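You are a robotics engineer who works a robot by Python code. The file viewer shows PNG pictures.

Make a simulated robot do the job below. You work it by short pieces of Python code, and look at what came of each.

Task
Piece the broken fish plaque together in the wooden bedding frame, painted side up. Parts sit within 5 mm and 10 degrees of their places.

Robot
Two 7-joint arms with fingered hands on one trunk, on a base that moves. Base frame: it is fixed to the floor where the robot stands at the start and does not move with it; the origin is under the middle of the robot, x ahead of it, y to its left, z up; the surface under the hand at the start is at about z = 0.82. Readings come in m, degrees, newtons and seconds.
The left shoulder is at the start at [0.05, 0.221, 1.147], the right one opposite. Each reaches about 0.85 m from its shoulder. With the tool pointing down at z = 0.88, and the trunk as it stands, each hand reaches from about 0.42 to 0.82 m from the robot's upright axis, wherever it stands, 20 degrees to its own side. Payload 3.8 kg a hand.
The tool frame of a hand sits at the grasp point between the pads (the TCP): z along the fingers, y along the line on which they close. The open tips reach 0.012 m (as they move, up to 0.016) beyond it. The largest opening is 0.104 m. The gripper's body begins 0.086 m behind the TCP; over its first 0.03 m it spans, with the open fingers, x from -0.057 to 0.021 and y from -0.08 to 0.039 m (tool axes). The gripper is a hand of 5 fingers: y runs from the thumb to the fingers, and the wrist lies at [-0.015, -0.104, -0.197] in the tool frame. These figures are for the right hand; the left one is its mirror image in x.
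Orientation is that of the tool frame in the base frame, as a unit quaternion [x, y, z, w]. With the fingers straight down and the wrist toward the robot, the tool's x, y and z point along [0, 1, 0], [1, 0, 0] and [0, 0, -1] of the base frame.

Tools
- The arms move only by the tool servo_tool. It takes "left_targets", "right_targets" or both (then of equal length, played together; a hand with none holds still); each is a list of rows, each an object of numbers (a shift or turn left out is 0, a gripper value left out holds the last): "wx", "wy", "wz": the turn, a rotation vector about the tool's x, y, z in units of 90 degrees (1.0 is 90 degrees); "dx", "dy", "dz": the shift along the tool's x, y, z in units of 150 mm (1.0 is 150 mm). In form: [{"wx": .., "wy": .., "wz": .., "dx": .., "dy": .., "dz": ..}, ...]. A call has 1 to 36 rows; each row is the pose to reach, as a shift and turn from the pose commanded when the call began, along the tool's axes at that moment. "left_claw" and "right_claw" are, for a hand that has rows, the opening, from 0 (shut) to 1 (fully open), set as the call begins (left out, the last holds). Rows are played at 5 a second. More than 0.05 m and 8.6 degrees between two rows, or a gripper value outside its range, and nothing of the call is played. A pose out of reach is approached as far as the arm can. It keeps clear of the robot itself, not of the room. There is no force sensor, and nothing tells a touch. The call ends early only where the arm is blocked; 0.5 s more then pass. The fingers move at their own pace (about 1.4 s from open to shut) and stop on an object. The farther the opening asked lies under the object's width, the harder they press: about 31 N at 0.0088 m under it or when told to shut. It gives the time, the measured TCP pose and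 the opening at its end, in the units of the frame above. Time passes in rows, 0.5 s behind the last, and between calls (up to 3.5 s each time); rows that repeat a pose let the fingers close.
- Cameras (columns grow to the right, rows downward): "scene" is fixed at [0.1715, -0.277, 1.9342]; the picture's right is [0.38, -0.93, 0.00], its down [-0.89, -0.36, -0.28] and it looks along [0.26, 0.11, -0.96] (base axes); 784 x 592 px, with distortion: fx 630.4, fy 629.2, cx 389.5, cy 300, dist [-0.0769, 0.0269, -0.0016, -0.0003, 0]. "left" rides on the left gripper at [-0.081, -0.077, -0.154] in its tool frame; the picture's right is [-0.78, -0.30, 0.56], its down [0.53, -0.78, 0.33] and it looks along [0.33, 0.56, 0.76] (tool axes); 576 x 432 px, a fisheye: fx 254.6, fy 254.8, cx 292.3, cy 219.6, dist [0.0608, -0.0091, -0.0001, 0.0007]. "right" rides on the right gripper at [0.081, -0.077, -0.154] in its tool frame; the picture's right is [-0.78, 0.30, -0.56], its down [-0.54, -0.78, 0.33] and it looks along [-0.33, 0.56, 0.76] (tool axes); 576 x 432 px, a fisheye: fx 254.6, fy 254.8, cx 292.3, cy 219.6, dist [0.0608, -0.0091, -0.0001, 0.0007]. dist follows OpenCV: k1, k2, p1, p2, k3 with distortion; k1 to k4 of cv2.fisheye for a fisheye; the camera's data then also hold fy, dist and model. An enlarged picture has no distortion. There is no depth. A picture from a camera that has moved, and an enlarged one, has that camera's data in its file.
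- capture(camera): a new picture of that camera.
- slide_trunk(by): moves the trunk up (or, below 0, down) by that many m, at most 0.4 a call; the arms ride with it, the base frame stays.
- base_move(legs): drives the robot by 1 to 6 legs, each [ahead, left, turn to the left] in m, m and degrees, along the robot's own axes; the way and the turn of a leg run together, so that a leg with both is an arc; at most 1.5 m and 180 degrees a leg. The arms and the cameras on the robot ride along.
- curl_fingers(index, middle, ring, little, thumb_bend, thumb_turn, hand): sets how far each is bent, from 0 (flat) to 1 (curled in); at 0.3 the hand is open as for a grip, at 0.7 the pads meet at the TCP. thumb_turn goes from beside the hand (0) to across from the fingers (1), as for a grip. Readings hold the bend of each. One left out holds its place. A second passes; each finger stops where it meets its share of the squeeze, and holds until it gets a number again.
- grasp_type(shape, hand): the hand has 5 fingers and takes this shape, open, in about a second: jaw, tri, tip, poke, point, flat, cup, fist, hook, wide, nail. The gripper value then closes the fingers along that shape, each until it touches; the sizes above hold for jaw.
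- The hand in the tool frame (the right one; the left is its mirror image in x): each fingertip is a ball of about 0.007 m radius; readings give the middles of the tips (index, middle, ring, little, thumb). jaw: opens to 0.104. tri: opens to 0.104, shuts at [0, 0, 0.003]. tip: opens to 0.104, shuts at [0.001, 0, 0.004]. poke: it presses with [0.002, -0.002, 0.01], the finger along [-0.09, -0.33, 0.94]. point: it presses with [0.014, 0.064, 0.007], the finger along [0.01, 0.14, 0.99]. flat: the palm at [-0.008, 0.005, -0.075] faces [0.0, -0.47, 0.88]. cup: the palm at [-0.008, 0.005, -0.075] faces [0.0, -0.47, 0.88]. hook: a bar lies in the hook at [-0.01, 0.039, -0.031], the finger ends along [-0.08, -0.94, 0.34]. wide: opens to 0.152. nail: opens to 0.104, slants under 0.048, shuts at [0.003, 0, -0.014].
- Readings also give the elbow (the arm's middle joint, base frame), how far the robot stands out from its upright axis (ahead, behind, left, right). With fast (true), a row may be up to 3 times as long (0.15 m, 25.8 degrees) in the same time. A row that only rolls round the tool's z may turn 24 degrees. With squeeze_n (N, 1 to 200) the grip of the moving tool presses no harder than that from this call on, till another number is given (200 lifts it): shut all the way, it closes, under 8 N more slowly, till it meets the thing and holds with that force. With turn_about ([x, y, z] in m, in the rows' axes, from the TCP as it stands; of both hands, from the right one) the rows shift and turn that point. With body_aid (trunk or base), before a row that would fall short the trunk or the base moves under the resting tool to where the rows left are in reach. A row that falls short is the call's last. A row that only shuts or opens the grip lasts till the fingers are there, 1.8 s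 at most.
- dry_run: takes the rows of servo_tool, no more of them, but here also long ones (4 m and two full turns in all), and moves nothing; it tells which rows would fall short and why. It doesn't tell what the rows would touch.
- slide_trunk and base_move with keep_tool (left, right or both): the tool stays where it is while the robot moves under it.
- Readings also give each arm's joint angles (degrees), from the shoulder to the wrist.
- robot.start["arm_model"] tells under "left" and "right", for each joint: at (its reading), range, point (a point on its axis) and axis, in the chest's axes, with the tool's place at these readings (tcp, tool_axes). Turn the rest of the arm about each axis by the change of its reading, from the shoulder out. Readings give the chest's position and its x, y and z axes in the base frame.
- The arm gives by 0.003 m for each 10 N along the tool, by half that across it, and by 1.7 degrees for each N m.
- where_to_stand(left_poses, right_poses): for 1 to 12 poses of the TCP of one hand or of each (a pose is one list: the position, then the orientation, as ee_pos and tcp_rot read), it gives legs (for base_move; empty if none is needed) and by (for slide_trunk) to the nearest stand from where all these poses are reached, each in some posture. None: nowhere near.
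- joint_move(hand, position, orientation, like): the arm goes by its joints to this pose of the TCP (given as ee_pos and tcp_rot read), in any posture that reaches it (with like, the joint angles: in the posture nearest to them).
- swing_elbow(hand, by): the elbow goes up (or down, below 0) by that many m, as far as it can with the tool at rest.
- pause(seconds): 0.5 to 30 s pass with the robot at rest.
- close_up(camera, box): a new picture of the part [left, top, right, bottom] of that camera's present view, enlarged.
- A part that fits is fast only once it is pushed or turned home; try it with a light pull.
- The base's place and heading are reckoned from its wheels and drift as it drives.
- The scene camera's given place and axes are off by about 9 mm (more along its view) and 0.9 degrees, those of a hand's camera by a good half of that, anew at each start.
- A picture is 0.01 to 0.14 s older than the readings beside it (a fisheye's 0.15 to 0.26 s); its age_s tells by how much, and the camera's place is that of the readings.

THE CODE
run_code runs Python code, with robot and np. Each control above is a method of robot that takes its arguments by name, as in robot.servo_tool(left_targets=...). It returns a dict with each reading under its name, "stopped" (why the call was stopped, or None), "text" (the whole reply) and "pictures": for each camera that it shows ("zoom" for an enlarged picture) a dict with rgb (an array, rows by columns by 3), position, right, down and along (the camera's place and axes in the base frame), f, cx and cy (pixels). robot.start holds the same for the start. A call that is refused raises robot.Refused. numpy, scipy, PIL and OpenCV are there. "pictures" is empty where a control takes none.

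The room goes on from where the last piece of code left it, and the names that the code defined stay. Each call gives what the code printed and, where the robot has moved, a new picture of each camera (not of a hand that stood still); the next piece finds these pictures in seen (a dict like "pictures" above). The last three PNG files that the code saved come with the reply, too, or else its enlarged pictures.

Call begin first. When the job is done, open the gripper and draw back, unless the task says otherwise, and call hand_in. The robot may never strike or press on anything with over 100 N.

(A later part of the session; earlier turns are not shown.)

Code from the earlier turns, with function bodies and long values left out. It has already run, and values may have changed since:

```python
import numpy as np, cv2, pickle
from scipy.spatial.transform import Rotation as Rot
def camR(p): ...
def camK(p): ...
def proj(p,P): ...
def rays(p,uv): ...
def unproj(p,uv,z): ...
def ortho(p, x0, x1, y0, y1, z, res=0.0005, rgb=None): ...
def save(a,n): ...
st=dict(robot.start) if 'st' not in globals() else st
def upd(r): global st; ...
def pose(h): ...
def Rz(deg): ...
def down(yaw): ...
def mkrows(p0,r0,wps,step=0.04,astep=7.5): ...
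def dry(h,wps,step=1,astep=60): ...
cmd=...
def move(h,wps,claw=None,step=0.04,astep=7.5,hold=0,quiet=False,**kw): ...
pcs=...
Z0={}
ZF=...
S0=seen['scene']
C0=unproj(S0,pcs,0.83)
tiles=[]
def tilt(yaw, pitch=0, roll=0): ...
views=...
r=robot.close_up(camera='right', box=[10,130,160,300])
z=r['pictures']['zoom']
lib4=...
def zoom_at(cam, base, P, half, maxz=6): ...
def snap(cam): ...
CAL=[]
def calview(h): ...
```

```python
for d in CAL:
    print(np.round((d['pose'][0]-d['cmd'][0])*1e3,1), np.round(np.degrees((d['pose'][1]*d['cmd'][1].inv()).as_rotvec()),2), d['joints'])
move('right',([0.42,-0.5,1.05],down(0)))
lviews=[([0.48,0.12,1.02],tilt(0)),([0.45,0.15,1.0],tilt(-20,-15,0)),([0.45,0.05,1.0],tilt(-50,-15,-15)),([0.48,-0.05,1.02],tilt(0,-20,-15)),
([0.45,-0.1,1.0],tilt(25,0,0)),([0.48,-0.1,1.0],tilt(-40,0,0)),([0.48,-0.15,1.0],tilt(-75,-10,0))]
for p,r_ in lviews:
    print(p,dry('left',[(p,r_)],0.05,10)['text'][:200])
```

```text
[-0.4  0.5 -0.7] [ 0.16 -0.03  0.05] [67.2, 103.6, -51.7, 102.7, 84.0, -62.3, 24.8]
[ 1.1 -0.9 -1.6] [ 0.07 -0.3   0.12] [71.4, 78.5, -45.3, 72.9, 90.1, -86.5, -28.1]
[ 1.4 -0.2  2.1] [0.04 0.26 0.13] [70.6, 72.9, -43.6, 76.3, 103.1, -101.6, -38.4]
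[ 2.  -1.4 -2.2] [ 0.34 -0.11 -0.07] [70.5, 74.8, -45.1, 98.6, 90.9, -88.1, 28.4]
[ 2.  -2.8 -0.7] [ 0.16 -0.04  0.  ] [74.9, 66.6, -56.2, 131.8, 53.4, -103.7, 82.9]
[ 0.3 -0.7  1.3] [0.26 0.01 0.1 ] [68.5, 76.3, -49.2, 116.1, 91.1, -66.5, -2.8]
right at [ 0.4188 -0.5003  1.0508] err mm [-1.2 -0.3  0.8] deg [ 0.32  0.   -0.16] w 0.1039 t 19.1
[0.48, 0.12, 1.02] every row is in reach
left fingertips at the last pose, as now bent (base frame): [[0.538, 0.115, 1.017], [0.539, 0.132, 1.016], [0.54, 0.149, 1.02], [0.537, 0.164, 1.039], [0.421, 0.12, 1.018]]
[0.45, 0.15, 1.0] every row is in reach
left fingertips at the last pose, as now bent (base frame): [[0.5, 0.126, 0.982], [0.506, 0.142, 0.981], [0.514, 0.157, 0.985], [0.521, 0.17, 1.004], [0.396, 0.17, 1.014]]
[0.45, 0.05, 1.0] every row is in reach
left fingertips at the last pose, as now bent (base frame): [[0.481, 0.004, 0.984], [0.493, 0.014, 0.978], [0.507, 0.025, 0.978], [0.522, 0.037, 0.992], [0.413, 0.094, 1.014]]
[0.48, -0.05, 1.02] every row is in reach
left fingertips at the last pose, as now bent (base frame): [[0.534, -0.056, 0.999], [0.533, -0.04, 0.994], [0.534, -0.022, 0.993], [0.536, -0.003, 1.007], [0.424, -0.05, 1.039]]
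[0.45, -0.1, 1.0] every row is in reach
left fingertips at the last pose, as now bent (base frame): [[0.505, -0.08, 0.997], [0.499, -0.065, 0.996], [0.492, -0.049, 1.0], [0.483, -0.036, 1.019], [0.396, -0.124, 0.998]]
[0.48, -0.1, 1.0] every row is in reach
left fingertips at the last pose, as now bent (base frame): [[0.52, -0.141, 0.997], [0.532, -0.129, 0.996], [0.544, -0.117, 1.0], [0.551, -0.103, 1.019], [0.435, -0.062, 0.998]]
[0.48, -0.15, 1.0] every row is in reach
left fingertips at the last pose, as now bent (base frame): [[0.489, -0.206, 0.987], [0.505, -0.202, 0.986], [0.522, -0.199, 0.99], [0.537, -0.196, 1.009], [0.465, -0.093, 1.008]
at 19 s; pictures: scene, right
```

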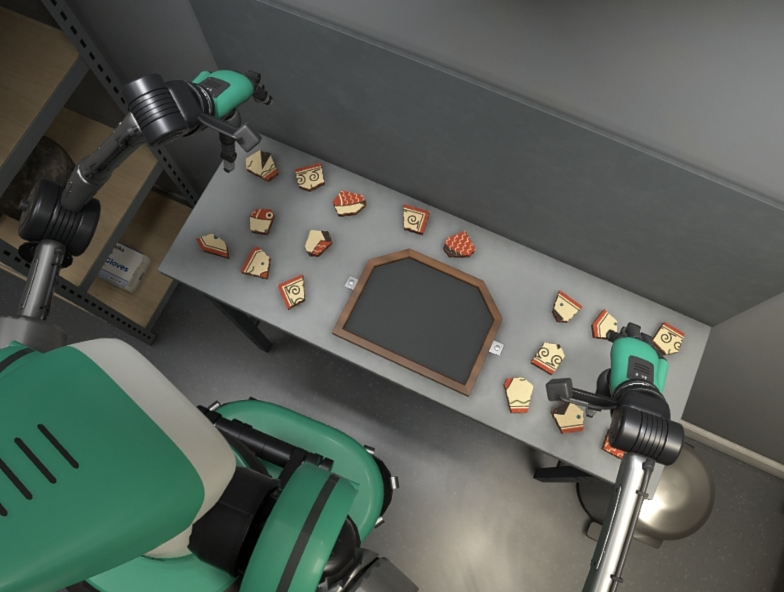

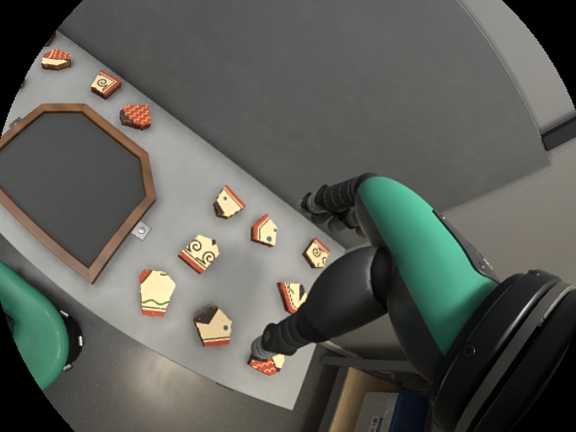

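```python
for p,r_ in lviews:
    rr=move('left',(p,r_))
    if rr.get('bad'): break
    calview('left')
    print(st['left_elbow'])
ims=[d['base']['rgb'] for d in CAL[6:]]
ims+= [ims[0]*0]*(9-len(ims))
save(np.vstack([np.hstack(ims[0:3]),np.hstack(ims[3:6]),np.hstack(ims[6:9])]),'a.png')
```

```text
left at [0.4801 0.1204 1.0203] err mm [0.1 0.4 0.3] deg [0. 0. 0.] w 0.1037 t 21.1
[0, 1, 2, 3, 4, 5, 6, 7, 8, 9]
[0.2645, 0.4106, 1.0774]
left at [0.4517 0.1488 1.0007] err mm [ 1.7 -1.2  0.7] deg [ 0.22 -0.09 -0.09] w 0.1037 t 23.1
[0, 1, 2, 3, 4, 5, 6, 7, 8, 9]
[0.2445, 0.4266, 1.0752]
left at [0.4509 0.0504 1.0008] err mm [0.9 0.4 0.8] deg [0.08 0.03 0.07] w 0.1037 t 24.9
[0, 1, 2, 3, 4, 5, 6, 7, 8, 9, 15]
[0.2883, 0.3657, 1.0613]
left at [ 0.4818 -0.0493  1.0195] err mm [ 1.8  0.7 -0.5] deg [ 0.16 -0.26  0.09] w 0.1037 t 27.5
[0, 1, 2, 3, 4, 5, 6, 7, 8, 9, 10, 11, 13, 15]
[0.3295, 0.2895, 1.0842]
left at [ 0.4501 -0.1007  1.0015] err mm [ 0.1 -0.7  1.5] deg [-0.06 -0.1   0.16] w 0.1037 t 30.0
[0, 1, 2, 3, 4, 5, 6, 7, 8, 9]
[0.3406, 0.1978, 1.1677]
left at [ 0.4813 -0.0996  1.    ] err mm [1.3 0.4 0. ] deg [-0.16 -0.2   0.05] w 0.1037 t 32.9
[0, 1, 2, 3, 4, 5, 6, 9, 10, 11, 13, 15, 16]
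[0.3343, 0.2992, 1.1598]
left at [ 0.4795 -0.1497  0.9982] err mm [-0.5  0.3 -1.8] deg [-0.08  0.19 -0.1 ] w 0.1037 t 35.0
[2, 3, 4, 6, 9, 10, 11, 13, 15, 16]
[0.344, 0.2166, 1.1517]
at 36 s; pictures: scene, left, a.png
```

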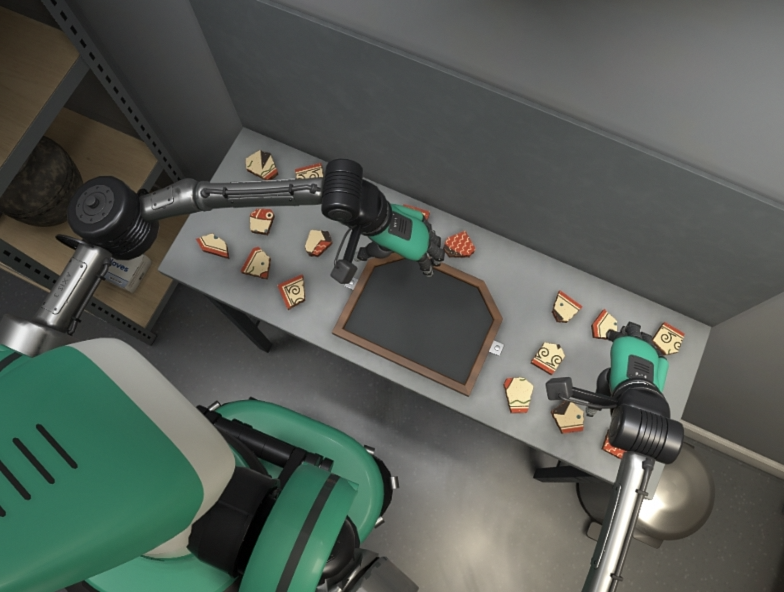

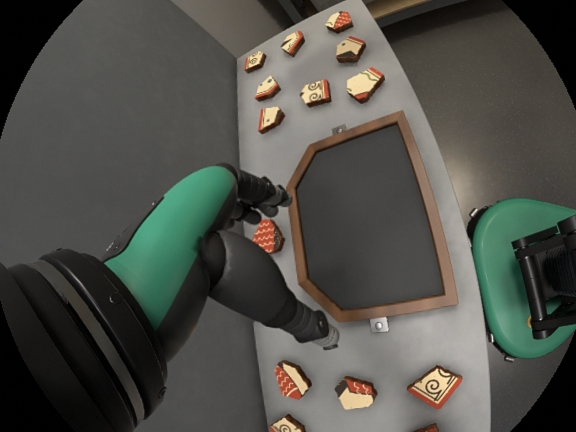

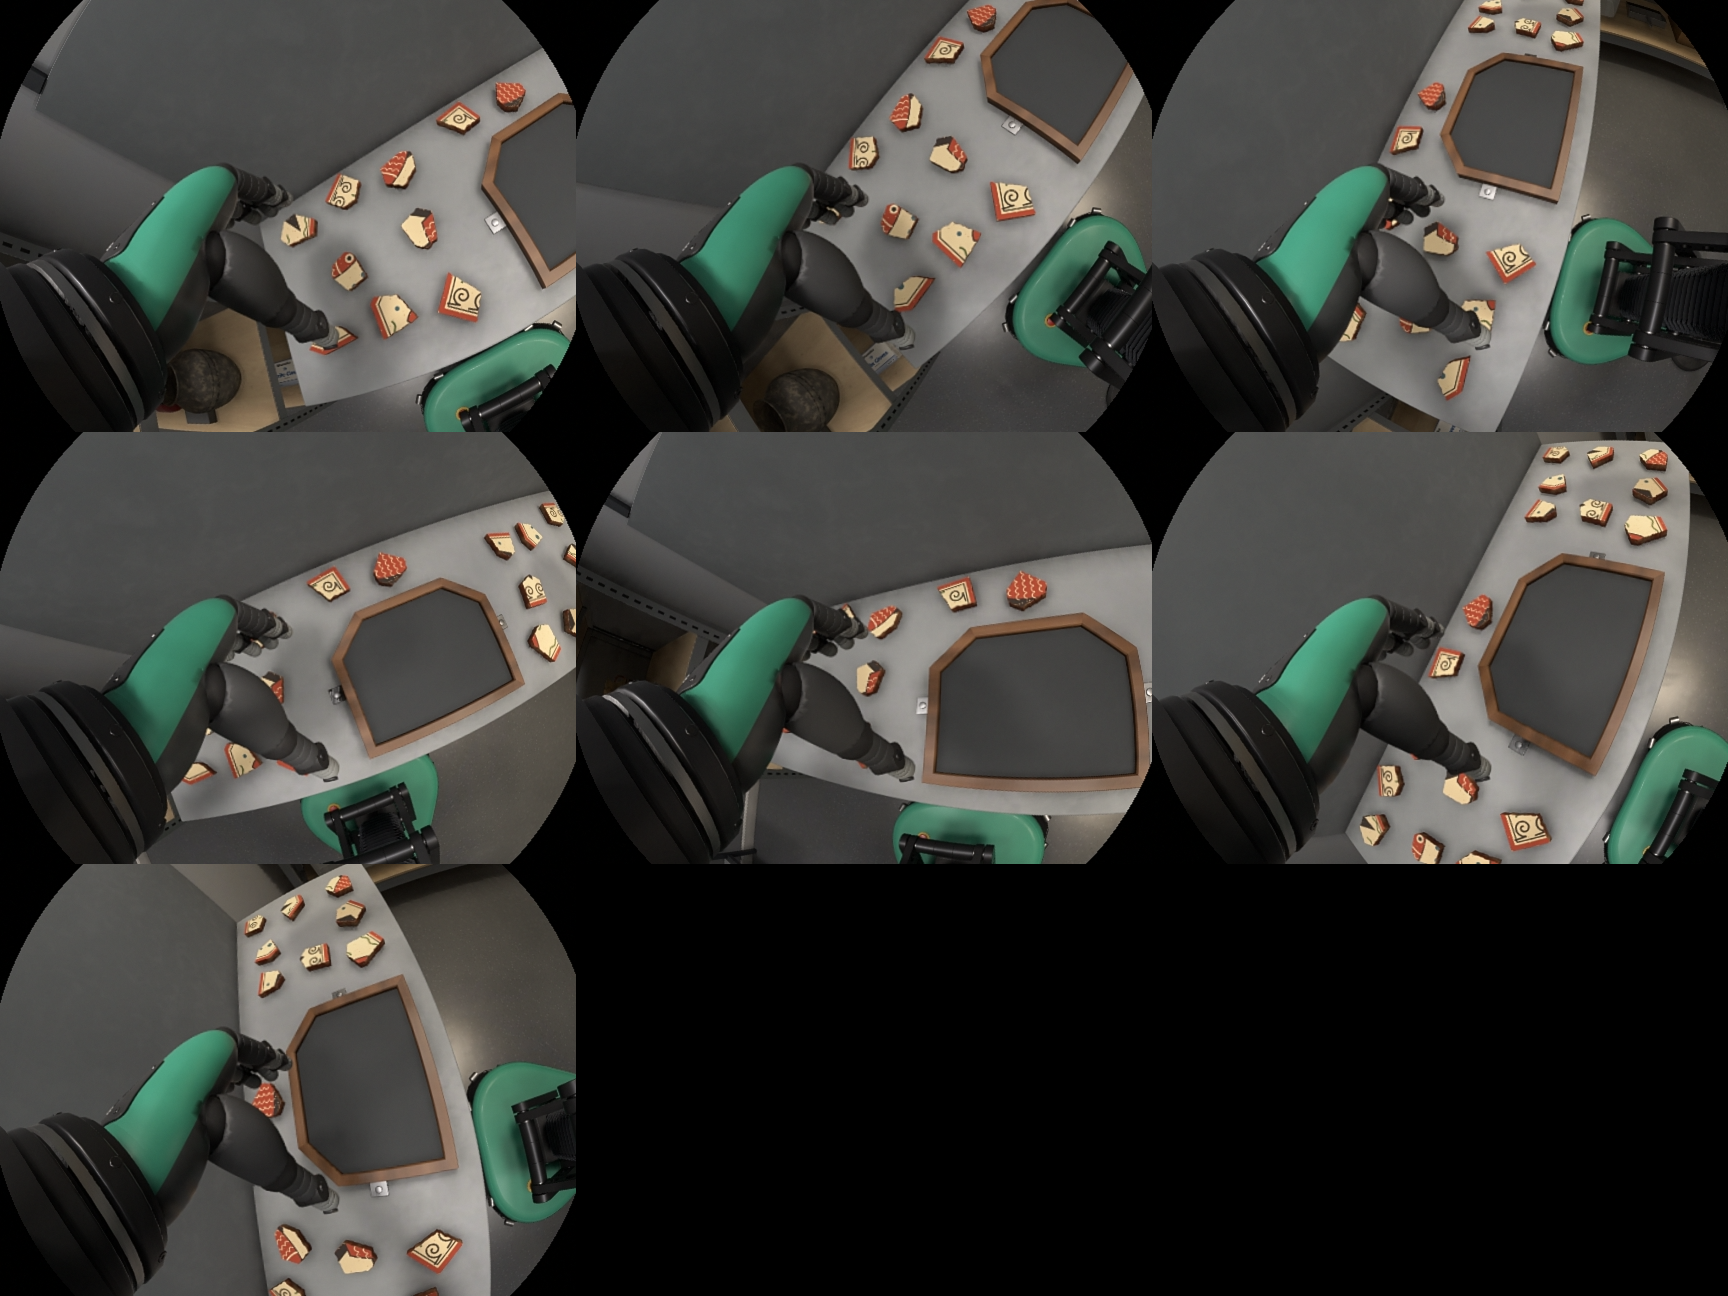

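```python
move('left',([0.45,0.12,1.1],down(0)))
pickle.dump(CAL,open('cal.pkl','wb'))
from scipy import ndimage as ndi
RES=0.0002; HW=0.045; N=int(round(2*HW/RES))
def patch(p,c,z,hw=HW,res=RES): return ortho(p,c[0]-hw,c[0]+hw,c[1]-hw,c[1]+hw,z,res)
T0=[patch(Z0[i],C0[i],0.83) for i in range(18)]
def silh(t):
    f=cv2.GaussianBlur(t.astype(np.float32),(0,0),1.0)
    m=((f[...,0]-f[...,2])/(f.sum(2)/3+10)>0.13)
    m=ndi.binary_closing(m,iterations=3); m=ndi.binary_fill_holes(m); m=ndi.binary_opening(m,iterations=2)
    l,n=ndi.label(m); k=np.argmax(np.bincount(l.ravel())[1:])+1
    return l==k
tiles=[]
SIL=[silh(t) for t in T0]
for i in range(18):
    t=T0[i].copy(); cs,_=cv2.findContours(SIL[i].astype(np.uint8),cv2.RETR_EXTERNAL,cv2.CHAIN_APPROX_NONE); cv2.drawContours(t,cs,-1,(0,255,0),1); tiles.append(cv2.resize(t,(300,300),interpolation=cv2.INTER_AREA))
save(np.vstack([np.hstack(tiles[k:k+6]) for k in (0,6,12)]),'a.png')
```

```text
left at [0.4479 0.1197 1.1007] err mm [-2.1 -0.3  0.7] deg [-0.08 -0.08  0.08] w 0.1037 t 39.0
at 39 s; pictures: scene, left, a.png
```

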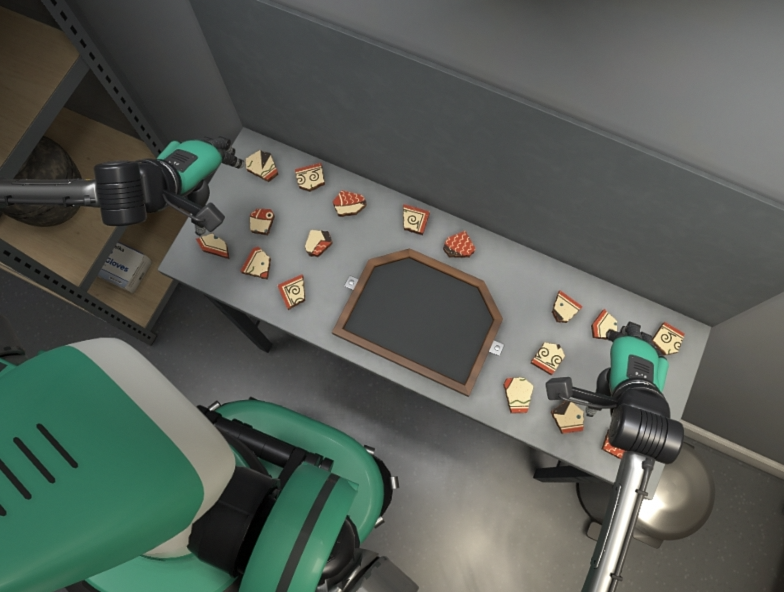

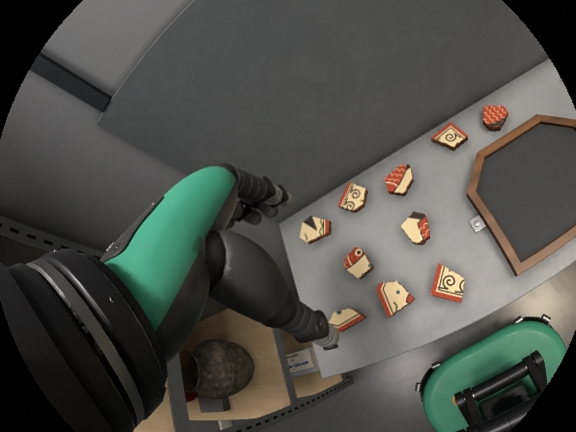

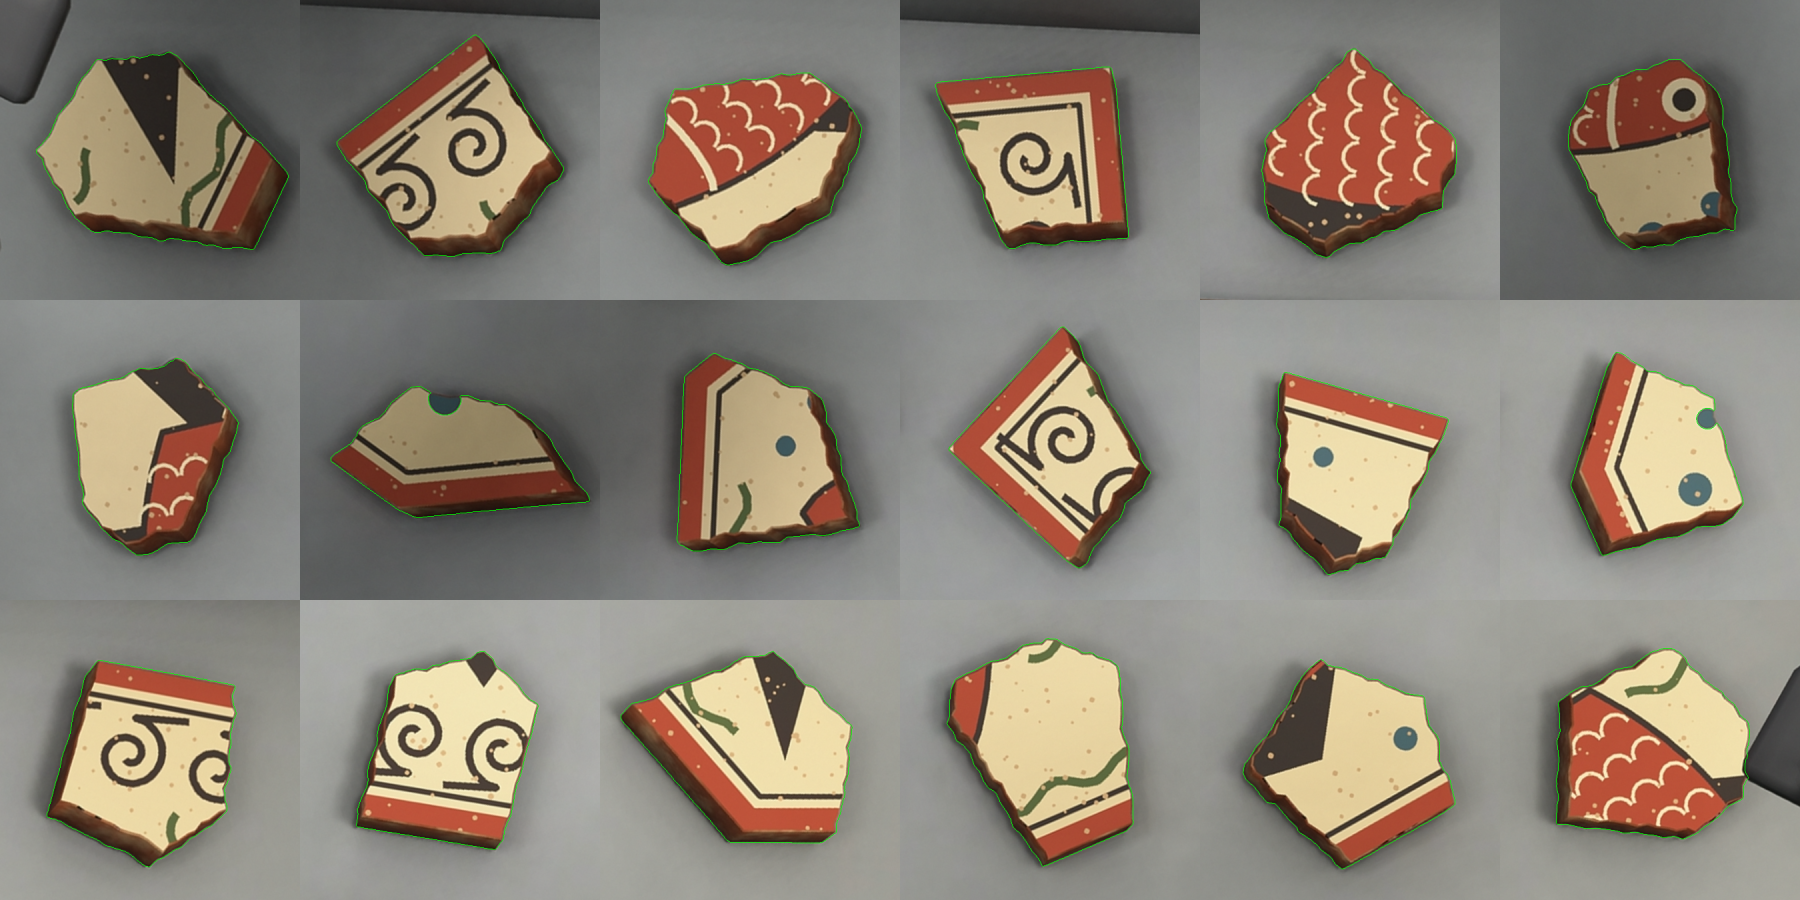

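```python
def silh(t):
    f=cv2.GaussianBlur(t.astype(np.float32),(0,0),1.0); s=(f.sum(2)/3+10)
    m=((f[...,0]-f[...,2])/s>0.13)|((f[...,2]-f[...,0])/s>0.18)
    m=ndi.binary_closing(m,iterations=3); m=ndi.binary_fill_holes(m); m=ndi.binary_opening(m,iterations=2)
    l,n=ndi.label(m); k=np.argmax(np.bincount(l.ravel())[1:])+1
    return l==k
SIL=[silh(t) for t in T0]
def topmask(sil,p,c,th,res=RES):
    v=(p['position'][:2]-c[:2])/(p['position'][2]-c[2])*th  # shift of the bottom outline in the rectified picture
    m=sil.copy()
    for s in np.linspace(0,1,8)[1:]:
        m&=ndi.shift(sil.astype(np.float32),(v[0]*s/res,v[1]*s/res),order=1)>0.5
    return m
TOP0=[topmask(SIL[i],Z0[i],C0[i],0.014) for i in range(18)]
def px2w(c,uv,hw=HW,res=RES):
    uv=np.atleast_2d(uv); return np.stack([c[0]+hw-(uv[:,1]+.5)*res, c[1]+hw-(uv[:,0]+.5)*res],1)
def w2px(c,xy,hw=HW,res=RES):
    xy=np.atleast_2d(xy); return np.stack([(c[1]+hw-xy[:,1])/res-.5,(c[0]+hw-xy[:,0])/res-.5],1)
def gray(t): return t.astype(np.float32)@np.array([.3,.6,.1],np.float32)
def match(tmpl,mask,img):
    # affine map from template px to img px
    g0=gray(tmpl); g1=gray(img); k=4
    a=cv2.resize(g0,None,fx=1/k,fy=1/k,interpolation=cv2.INTER_AREA); m=cv2.resize(ndi.binary_dilation(mask,iterations=4).astype(np.float32),None,fx=1/k,fy=1/k,interpolation=cv2.INTER_AREA)>0.5
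    b=cv2.resize(g1,None,fx=1/k,fy=1/k,interpolation=cv2.INTER_AREA)
    ys,xs=np.nonzero(m); y0,y1,x0,x1=ys.min(),ys.max()+1,xs.min(),xs.max()+1
    r=cv2.matchTemplate(b,a[y0:y1,x0:x1],cv2.TM_CCOEFF_NORMED,mask=m[y0:y1,x0:x1].astype(np.float32)); r[~np.isfinite(r)]=0; r[r>1.01]=0
    yy,xx=np.unravel_index(r.argmax(),r.shape)
    W=np.array([[1,0,-(xx-x0)*k],[0,1,-(yy-y0)*k]],np.float32) # img->template
    mm=ndi.binary_erosion(mask,iterations=2).astype(np.uint8)
    for sg in (4,1.5):
        cc,W=cv2.findTransformECC(cv2.GaussianBlur(g1,(0,0),sg),cv2.GaussianBlur(g0,(0,0),sg),W,cv2.MOTION_AFFINE,(3,60,1e-5),mm,1)
    return cv2.invertAffineTransform(W),cc
OBS=[]
CEN=[np.array(ndi.center_of_mass(m))[::-1] for m in TOP0]
for k,d in enumerate(CAL):
    out=[]
    for i,z in d['z'].items():
        img=patch(z,C0[i],0.83,hw=0.07)
        try: A,cc=match(T0[i],TOP0[i],img)
        except cv2.error: continue
        q=A@np.r_[CEN[i],1]; w=px2w(C0[i],q,hw=0.07)[0]
        dd=w-px2w(C0[i],CEN[i])[0]
        out.append((i,round(cc,3),tuple(np.round(dd*1e3).astype(int).tolist())))
        if cc>0.93:
            v=np.r_[w,0.83]-z['position']; OBS.append((k,i,camR(z)@v/np.linalg.norm(v),cc,np.linalg.norm(v)))
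    print(k,out)
```

```text
0 [(4, 0.979, (-6, 10)), (10, 0.999, (-7, 5)), (11, 0.998, (-7, 3)), (12, 0.999, (-7, 0)), (13, 0.997, (-9, 6)), (14, 0.992, (-10, 0)), (15, 0.981, (-11, 6)), (16, 0.997, (-12, 4)), (17, 0.307, (28, 33))]
1 [(4, 0.991, (-5, 12)), (10, 0.999, (-7, 7)), (11, 0.977, (-7, 5)), (12, 0.429, (-7, 2)), (13, 0.998, (-9, 7)), (14, 0.929, (-9, 2)), (15, 0.998, (-11, 8)), (16, 0.999, (-12, 6)), (17, 0.991, (-12, 3))]
2 [(3, 0.998, (-1, 15)), (4, 0.991, (-2, 12)), (6, 0.999, (-4, 19)), (9, 0.995, (-8, 19)), (10, 0.806, (-4, 11)), (12, 0.999, (-5, -1)), (13, 0.993, (-8, 5)), (14, 0.997, (-8, 0)), (15, 0.985, (-10, 6)), (16, 0.993, (-10, 3)), (17, 0.996, (-11, 1))]
3 [(1, 0.998, (-5, 15)), (2, 0.998, (-5, 13)), (3, 0.999, (-5, 10)), (4, 0.996, (-6, 8)), (5, 0.987, (-7, 16)), (6, 0.999, (-7, 13)), (8, 0.989, (-9, 15)), (9, 0.996, (-10, 13)), (10, 0.905, (-7, 2)), (11, 0.406, (-30, 39)), (12, 0.367, (51, -48)), (13, 0.248, (-44, -3)), (15, 0.256, (-17, 73)), (16, 0.999, (-12, 0)), (17, 0.994, (-13, -3))]
4 [(2, 0.996, (-5, 13)), (3, 0.999, (-5, 10)), (4, 0.997, (-5, 7)), (10, 0.535, (101, 204)), (11, 0.456, (54, -56)), (13, 0.24, (24, 12)), (14, 0.394, (-17, 9)), (15, 0.552, (33, -70)), (17, 0.574, (-22, -18))]
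5 [(0, 0.999, (0, 19)), (1, 0.999, (0, 16)), (2, 0.998, (-1, 13)), (3, 0.997, (-1, 9)), (4, 0.996, (-2, 6)), (5, 0.996, (-4, 17)), (6, 0.999, (-4, 13)), (7, 0.995, (-6, 18)), (8, 0.998, (-6, 16)), (9, 0.997, (-7, 13)), (10, 0.997, (-4, -2))]
6 [(0, 0.986, (2, 8)), (1, 0.985, (1, 6)), (2, 0.998, (0, 4)), (3, 0.999, (-1, 1)), (4, 0.975, (-2, -1)), (5, 0.999, (-1, 7)), (6, 0.999, (-2, 5)), (7, 0.567, (-29, 71)), (8, 0.991, (-3, 7)), (9, 0.993, (-4, 5))]
7 [(0, 0.28, (-46, 3)), (1, 0.988, (0, 4)), (2, 0.999, (-1, 2)), (3, 0.999, (-2, -2)), (4, 0.995, (-3, -4)), (5, 0.973, (-2, 6)), (6, 0.998, (-3, 3)), (7, 0.99, (-3, 9)), (8, 0.988, (-4, 6)), (9, 0.999, (-5, 5))]
8 [(0, 0.324, (-39, -5)), (1, 0.471, (-46, 29)), (2, 0.55, (-33, 40)), (3, 0.999, (-5, 0)), (4, 0.995, (-6, -2)), (5, 0.535, (-33, -53)), (6, 0.995, (-7, 5)), (7, 0.959, (-8, 11)), (8, 0.615, (-5, -44)), (9, 0.995, (-10, 6)), (15, 0.992, (-13, -6))]
9 [(0, 0.355, (30, 43)), (1, 0.374, (-45, -25)), (2, 0.39, (-24, 9)), (3, 0.998, (0, 1)), (4, 0.997, (-1, -1)), (5, 0.601, (-41, 27)), (6, 0.577, (15, 45)), (7, 0.765, (-2, 11)), (8, 0.907, (-2, 7)), (9, 0.305, (12, -41)), (10, 0.992, (-4, -5)), (11, 0.993, (-4, -6)), (13, 0.998, (-5, -4)), (15, 0.993, (-6, -3))]
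10 [(0, 0.361, (18, -13)), (1, 0.462, (27, -41)), (2, 0.999, (4, 9)), (3, 0.999, (3, 5)), (4, 0.998, (1, 3)), (6, 0.999, (2, 10)), (7, 0.708, (-49, -30)), (8, 0.472, (7, 16)), (9, 0.398, (37, -24))]
11 [(0, 0.987, (0, 9)), (1, 0.986, (0, 6)), (2, 0.745, (-8, -46)), (3, 0.999, (-2, 0)), (4, 0.996, (-3, -2)), (5, 0.995, (-3, 8)), (6, 0.979, (-3, 5)), (9, 0.992, (-6, 6)), (10, 0.992, (-5, -8)), (11, 0.999, (-6, -9)), (13, 0.998, (-8, -7)), (15, 0.993, (-10, -5)), (16, 0.996, (-10, -7))]
12 [(2, 0.998, (-8, 8)), (3, 0.547, (-50, -43)), (4, 0.902, (-9, 3)), (6, 0.998, (-10, 9)), (9, 0.989, (-12, 10)), (10, 0.992, (-12, -3)), (11, 0.999, (-12, -5)), (13, 0.998, (-14, -2)), (15, 0.993, (-15, -1)), (16, 0.997, (-16, -3))]
at 39 s; pictures: none, as the robot has not moved
```

```python
from scipy.optimize import least_squares
O=[o for o in OBS if o[3]>0.975]
SOB=[]
for i in range(18):
    w=np.r_[px2w(C0[i],CEN[i])[0],0.83]; v=w-S0['position']; SOB.append(camR(S0)@v/np.linalg.norm(v))
SOB=np.array(SOB); nV=len(CAL)
def unpack(x): return dict(right=x[0:6],left=x[6:12],scene=x[12:18]), x[18:54].reshape(18,2), x[54:72], x[72:].reshape(nV,6)
def campose(p,d):
    # d: rotation (cam axes), shift (cam axes)
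    R=camR(p); return p['position']+d[3:]@R, Rot.from_rotvec(d[:3]).as_matrix()@R
def resid(x,sp=0.0005,sr=0.0025,full=False):
    D,xy,zz,V=unpack(x); P=np.c_[xy,zz]; r=[]
    cp=[]
    for k,d in enumerate(CAL):
        c,R=campose(d['base'],D[d['h']]); t=d['pose'][0]; Q=Rot.from_rotvec(V[k,:3]).as_matrix()
        cp.append((t+Q@(c-t)+V[k,3:],R@Q.T))
    for k,i,u,cc,dist in O:
        c,R=cp[k]; v=R@(P[i]-c); v/=np.linalg.norm(v); r.append((v-u)*dist/0.0001)
    c,R=campose(S0,D['scene']); v=(P-c)@R.T; v/=np.linalg.norm(v,axis=1,keepdims=True)
    r=np.concatenate(r); rs=((v-SOB)*1.15/0.0001).ravel()
    if full: return r.reshape(-1,3)*.1,rs.reshape(-1,3)*.1
    return np.r_[r,rs,(V[:,:3]/sr).ravel(),(V[:,3:]/sp).ravel(),(zz-zz.mean())/0.002,x[0:3]/.01,x[3:6]/.005,x[6:9]/.01,x[9:12]/.005,x[12:15]/.016,x[15:18]/.012]
x0=np.r_[np.zeros(18),C0[:,:2].ravel(),np.full(18,.83),np.zeros(6*nV)]
sol=least_squares(resid,x0,loss='soft_l1',x_scale=0.001)
D,xy,zz,V=unpack(sol.x); r,rs=resid(sol.x,full=True)
print('rms mm',r.std(),rs.std(),np.abs(r).max())
for k in D: print(k,np.degrees(D[k][:3]),D[k][3:]*1e3)
print(np.c_[xy,zz])
for k,d in enumerate(CAL): print(k,np.round(np.degrees(V[k,:3]),2),np.round(V[k,3:]*1e3,2),'meas-cmd',np.round((d['pose'][0]-d['cmd'][0])*1e3,1))
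cov=np.linalg.inv(sol.jac.T@sol.jac); print(np.sqrt(np.diag(cov))[:20]*1e3,np.sqrt(np.diag(cov))[54]*1e3)
```

```text
rms mm 0.03098850725694572 0.022311908872251814 0.15014203386158884
right [ 0.1032  0.3685 -0.2264] [ 1.5849 -1.8189  2.2353]
left [ 0.2139 -0.1874 -0.0236] [-6.0978  3.9921 -0.2993]
scene [ 0.1254  0.4875 -0.3849] [ -1.4374  -1.2936 -17.8224]
[[ 0.6268  0.1945  0.8353]
 [ 0.6386  0.0944  0.8353]
 [ 0.6142  0.0011  0.8353]
 [ 0.631  -0.1303  0.8353]
 [ 0.6116 -0.228   0.8352]
 [ 0.5177  0.144   0.8353]
 [ 0.5175  0.0241  0.8353]
 [ 0.4377  0.2087  0.8351]
 [ 0.4356  0.1136  0.8352]
 [ 0.4102  0.0281  0.8352]
 [ 0.569  -0.4534  0.8355]
 [ 0.5623 -0.5328  0.8354]
 [ 0.5831 -0.6497  0.8354]
 [ 0.469  -0.4542  0.8354]
 [ 0.4808 -0.6312  0.8358]
 [ 0.3857 -0.4245  0.8354]
 [ 0.3796 -0.5211  0.8355]
 [ 0.3699 -0.6203  0.8352]]
0 [0.04 0.11 0.01] [-0.17  0.39 -0.6 ] meas-cmd [-0.4  0.5 -0.7]
1 [-0.01  0.01  0.04] [ 0.02 -1.11  0.58] meas-cmd [ 1.1 -0.9 -1.6]
2 [-0.   -0.07 -0.01] [-0.06 -0.17 -0.14] meas-cmd [ 1.4 -0.2  2.1]
3 [ 0.04 -0.01 -0.01] [0.18 0.51 0.49] meas-cmd [ 2.  -1.4 -2.2]
4 [-0.02 -0.02 -0.07] [-0.01 -0.22  0.08] meas-cmd [ 2.  -2.8 -0.7]
5 [0.04 0.02 0.01] [ 0.52  0.47 -0.15] meas-cmd [ 0.3 -0.7  1.3]
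6 [-0.01 -0.03 -0.09] [0.75 0.09 0.46] meas-cmd [0.2 0.3 0.3]
7 [0.08 0.03 0.08] [-1.08 -0.21  0.11] meas-cmd [ 1.8 -1.2  0.8]
8 [-0.07 -0.05 -0.04] [ 0.24 -0.98 -0.36] meas-cmd [ 1.5 -0.6  1.5]
9 [ 0.    0.09 -0.03] [0.   0.81 0.48] meas-cmd [ 1.7  0.8 -0.6]
10 [-0.07 -0.04  0.02] [-0.22 -0.18  0.11] meas-cmd [ 0.1 -0.8  1.4]
11 [0.   0.03 0.02] [-1.44  0.92 -0.57] meas-cmd [ 1.8  1.6 -1.3]
12 [-0.03 -0.06  0.  ] [ 0.18 -0.44 -0.61] meas-cmd [-0.3  0.2 -1.9]
[1.5805 1.6372 1.6905 0.6946 0.704  1.0509 1.5935 1.58   1.6091 0.8147 0.6629 1.0163 1.6845 1.4835 1.3693 1.7096 1.9317 1.5365 0.8113 0.7138] 1.386564299694299
at 39 s; pictures: none, as the robot has not moved
```

```python
lib5 = r'''
from scipy import ndimage as ndi
from scipy.optimize import least_squares
def cor(p,cam,v=None,t=None):
    d=DCAL[cam]; R=camR(p); c=np.asarray(p['position'])+d[3:]@R; R=Rot.from_rotvec(d[:3]).as_matrix()@R
    if v is not None:
        Q=Rot.from_rotvec(v[:3]).as_matrix(); c=t+Q@(c-t)+v[3:]; R=R@Q.T
    q=dict(p); q.update(position=c,right=R[0],down=R[1],along=R[2]); return q
'''
open('lib5.py','w').write(lib5); exec(lib5)
DCAL={k:v.copy() for k,v in D.items()}; ZT=float(zz.mean()); PXY=xy.copy(); VV=V.copy()
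pickle.dump((DCAL,ZT,PXY,VV),open('dcal.pkl','wb'))
ims=[CAL[5]['z'][9]['rgb'],CAL[5]['z'][4]['rgb'],CAL[5]['z'][6]['rgb'],CAL[12]['z'][15]['rgb'],CAL[12]['z'][13]['rgb'],CAL[4]['z'][2]['rgb']]
save(np.vstack([np.hstack(ims[:3]),np.hstack(ims[3:])]),'a.png')
```

```text
at 39 s; pictures: a.png
```

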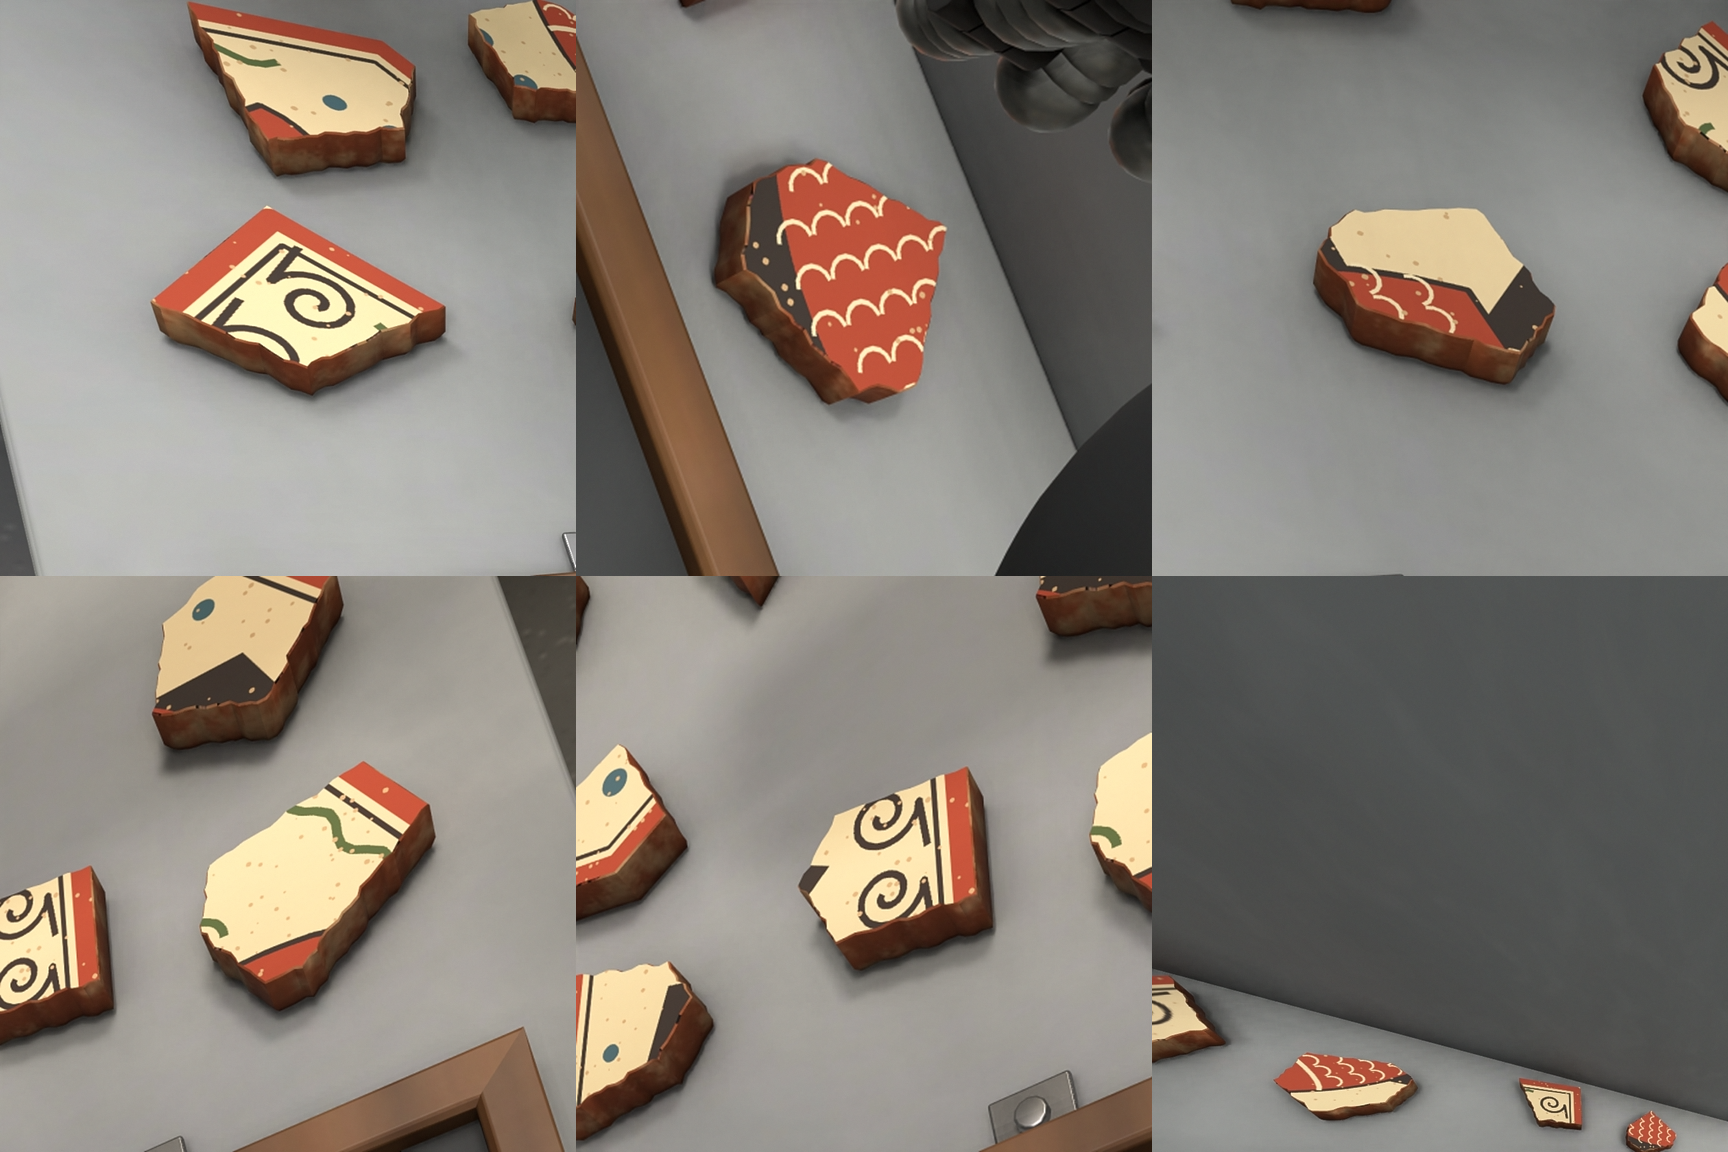

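```python
PV={i:[cor(Z0[i],'scene')] for i in range(18)}
for k,i,u,cc,dist in OBS:
    if cc>0.984: PV[i].append(cor(CAL[k]['z'][i],CAL[k]['h'],VV[k],CAL[k]['pose'][0]))
PC=np.c_[PXY,np.full(18,ZT)]
HW2=0.05
def silh2(t):
    f=cv2.GaussianBlur(t.astype(np.float32),(0,0),1.0); s=(f.sum(2)/3+10)
    m=((f[...,0]-f[...,2])/s>0.2)|((f[...,2]-f[...,0])/s>0.18)|((f[...,1]-f[...,2])/s>0.2)|(s<72)&((f[...,0]-f[...,2])/s>0.1)
    m=ndi.binary_closing(m,iterations=3); m=ndi.binary_fill_holes(m); m=ndi.binary_opening(m,iterations=2)
    l,n=ndi.label(m); k=l[m.shape[0]//2,m.shape[1]//2]
    return l==k
PT={i:[patch(p,PC[i],ZT,HW2) for p in PV[i]] for i in range(18)}
PS={i:[silh2(t) for t in PT[i]] for i in range(18)}
def shadow(mask,p,c,th):
    # silhouette of the prism with this top
    cs,_=cv2.findContours(mask.astype(np.uint8),cv2.RETR_EXTERNAL,cv2.CHAIN_APPROX_NONE); ct=max(cs,key=len)[:,0,:].astype(float)
    w=px2w(c,ct,HW2); out=np.zeros(mask.shape,np.uint8); cam=p['position']
    for s in np.linspace(0,1,25):
        f=(cam[2]-ZT)/(cam[2]-ZT+s*th); q=w2px(c,cam[:2]+(w-cam[:2])*f,HW2)
        cv2.fillPoly(out,[np.round(q*16).astype(np.int32)],1,shift=4)
    return out>0
def unshadow(sil,p,c,th):
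    H=sil.shape[0]; g=np.stack(np.meshgrid(np.arange(H),np.arange(H)),-1).reshape(-1,2); w=px2w(c,g,HW2); cam=p['position']; m=sil.astype(np.float32)
    out=m.copy()
    for s in np.linspace(0,1,5)[1:]:
        f=(cam[2]-ZT)/(cam[2]-ZT+s*th); q=w2px(c,cam[:2]+(w-cam[:2])*f,HW2).astype(np.float32).reshape(H,H,2)
        out=np.minimum(out,cv2.remap(m,q[...,0],q[...,1],cv2.INTER_LINEAR))
    return out>0.5
# thickness from the pieces that are seen from all sides
for i in (6,9,13,15,16,10):
    top=np.mean(PS[i],0)>0.85
    res_=[]
    for p,s in zip(PV[i],PS[i]):
        ths=np.arange(0.008,0.02,0.0005); e=[(shadow(top,p,PC[i],th)^s).sum() for th in ths]; res_.append((round(ths[np.argmin(e)]*1e3,1),int(min(e))))
    print(i,res_)
```

```text
6 [(np.float64(12.0), 2162), (np.float64(15.0), 1689), (np.float64(14.5), 1714), (np.float64(14.5), 1517), (np.float64(15.0), 2086), (np.float64(16.0), 2041), (np.float64(16.5), 5213), (np.float64(14.0), 1681), (np.float64(13.0), 2194)]
9 [(np.float64(13.0), 864), (np.float64(15.0), 829), (np.float64(14.5), 801), (np.float64(14.0), 543), (np.float64(11.5), 1315), (np.float64(16.0), 471), (np.float64(14.0), 1000), (np.float64(13.0), 723), (np.float64(13.0), 750)]
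13 [(np.float64(8.5), 985), (np.float64(8.0), 1219), (np.float64(13.0), 1593), (np.float64(8.0), 1388), (np.float64(15.0), 2044), (np.float64(14.5), 2271), (np.float64(14.5), 2189)]
15 [(np.float64(13.5), 720), (np.float64(13.5), 550), (np.float64(19.5), 689), (np.float64(15.5), 1342), (np.float64(14.5), 950), (np.float64(15.0), 875), (np.float64(14.5), 724)]
16 [(np.float64(12.0), 1700), (np.float64(8.0), 983), (np.float64(8.0), 1234), (np.float64(8.0), 684), (np.float64(11.5), 544), (np.float64(14.5), 2213), (np.float64(14.5), 986)]
10 [(np.float64(8.5), 1817), (np.float64(9.5), 1774), (np.float64(11.5), 2838), (np.float64(13.0), 2229), (np.float64(14.5), 3085), (np.float64(14.5), 2825), (np.float64(14.5), 2677)]
at 39 s; pictures: none, as the robot has not moved
```

```python
TH=0.0148
TOP={};TEX={}
for i in range(18):
    u=[unshadow(s,p,PC[i],TH) for p,s in zip(PV[i],PS[i])]
    m=np.mean(u,0); m=ndi.gaussian_filter(m,0.7)>0.55
    l,n=ndi.label(m); TOP[i]=ndi.binary_fill_holes(l==l[250,250]); TEX[i]=PT[i][0]
tiles=[]
for i in range(18):
    t=TEX[i].copy(); cs,_=cv2.findContours(TOP[i].astype(np.uint8),cv2.RETR_EXTERNAL,cv2.CHAIN_APPROX_NONE); cv2.drawContours(t,cs,-1,(0,255,0),1); cv2.putText(t,str(i),(35,60),0,0.9,(255,255,0),2); tiles.append(t[30:470,30:470])
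save(np.vstack([np.hstack(tiles[k:k+3]) for k in (0,3,6)]),'a.png')
save(np.vstack([np.hstack(tiles[k:k+3]) for k in (9,12,15)]),'b.png')
print([round(TOP[i].sum()*0.04) for i in range(18)],sum(TOP[i].sum()*0.04 for i in range(18)))
```

```text
[2630, 2304, 2250, 2085, 2078, 1820, 1832, 1741, 2160, 2067, 1860, 1801, 2149, 2111, 2277, 2463, 2296, 2321] 38245.68
at 39 s; pictures: a.png, b.png
```

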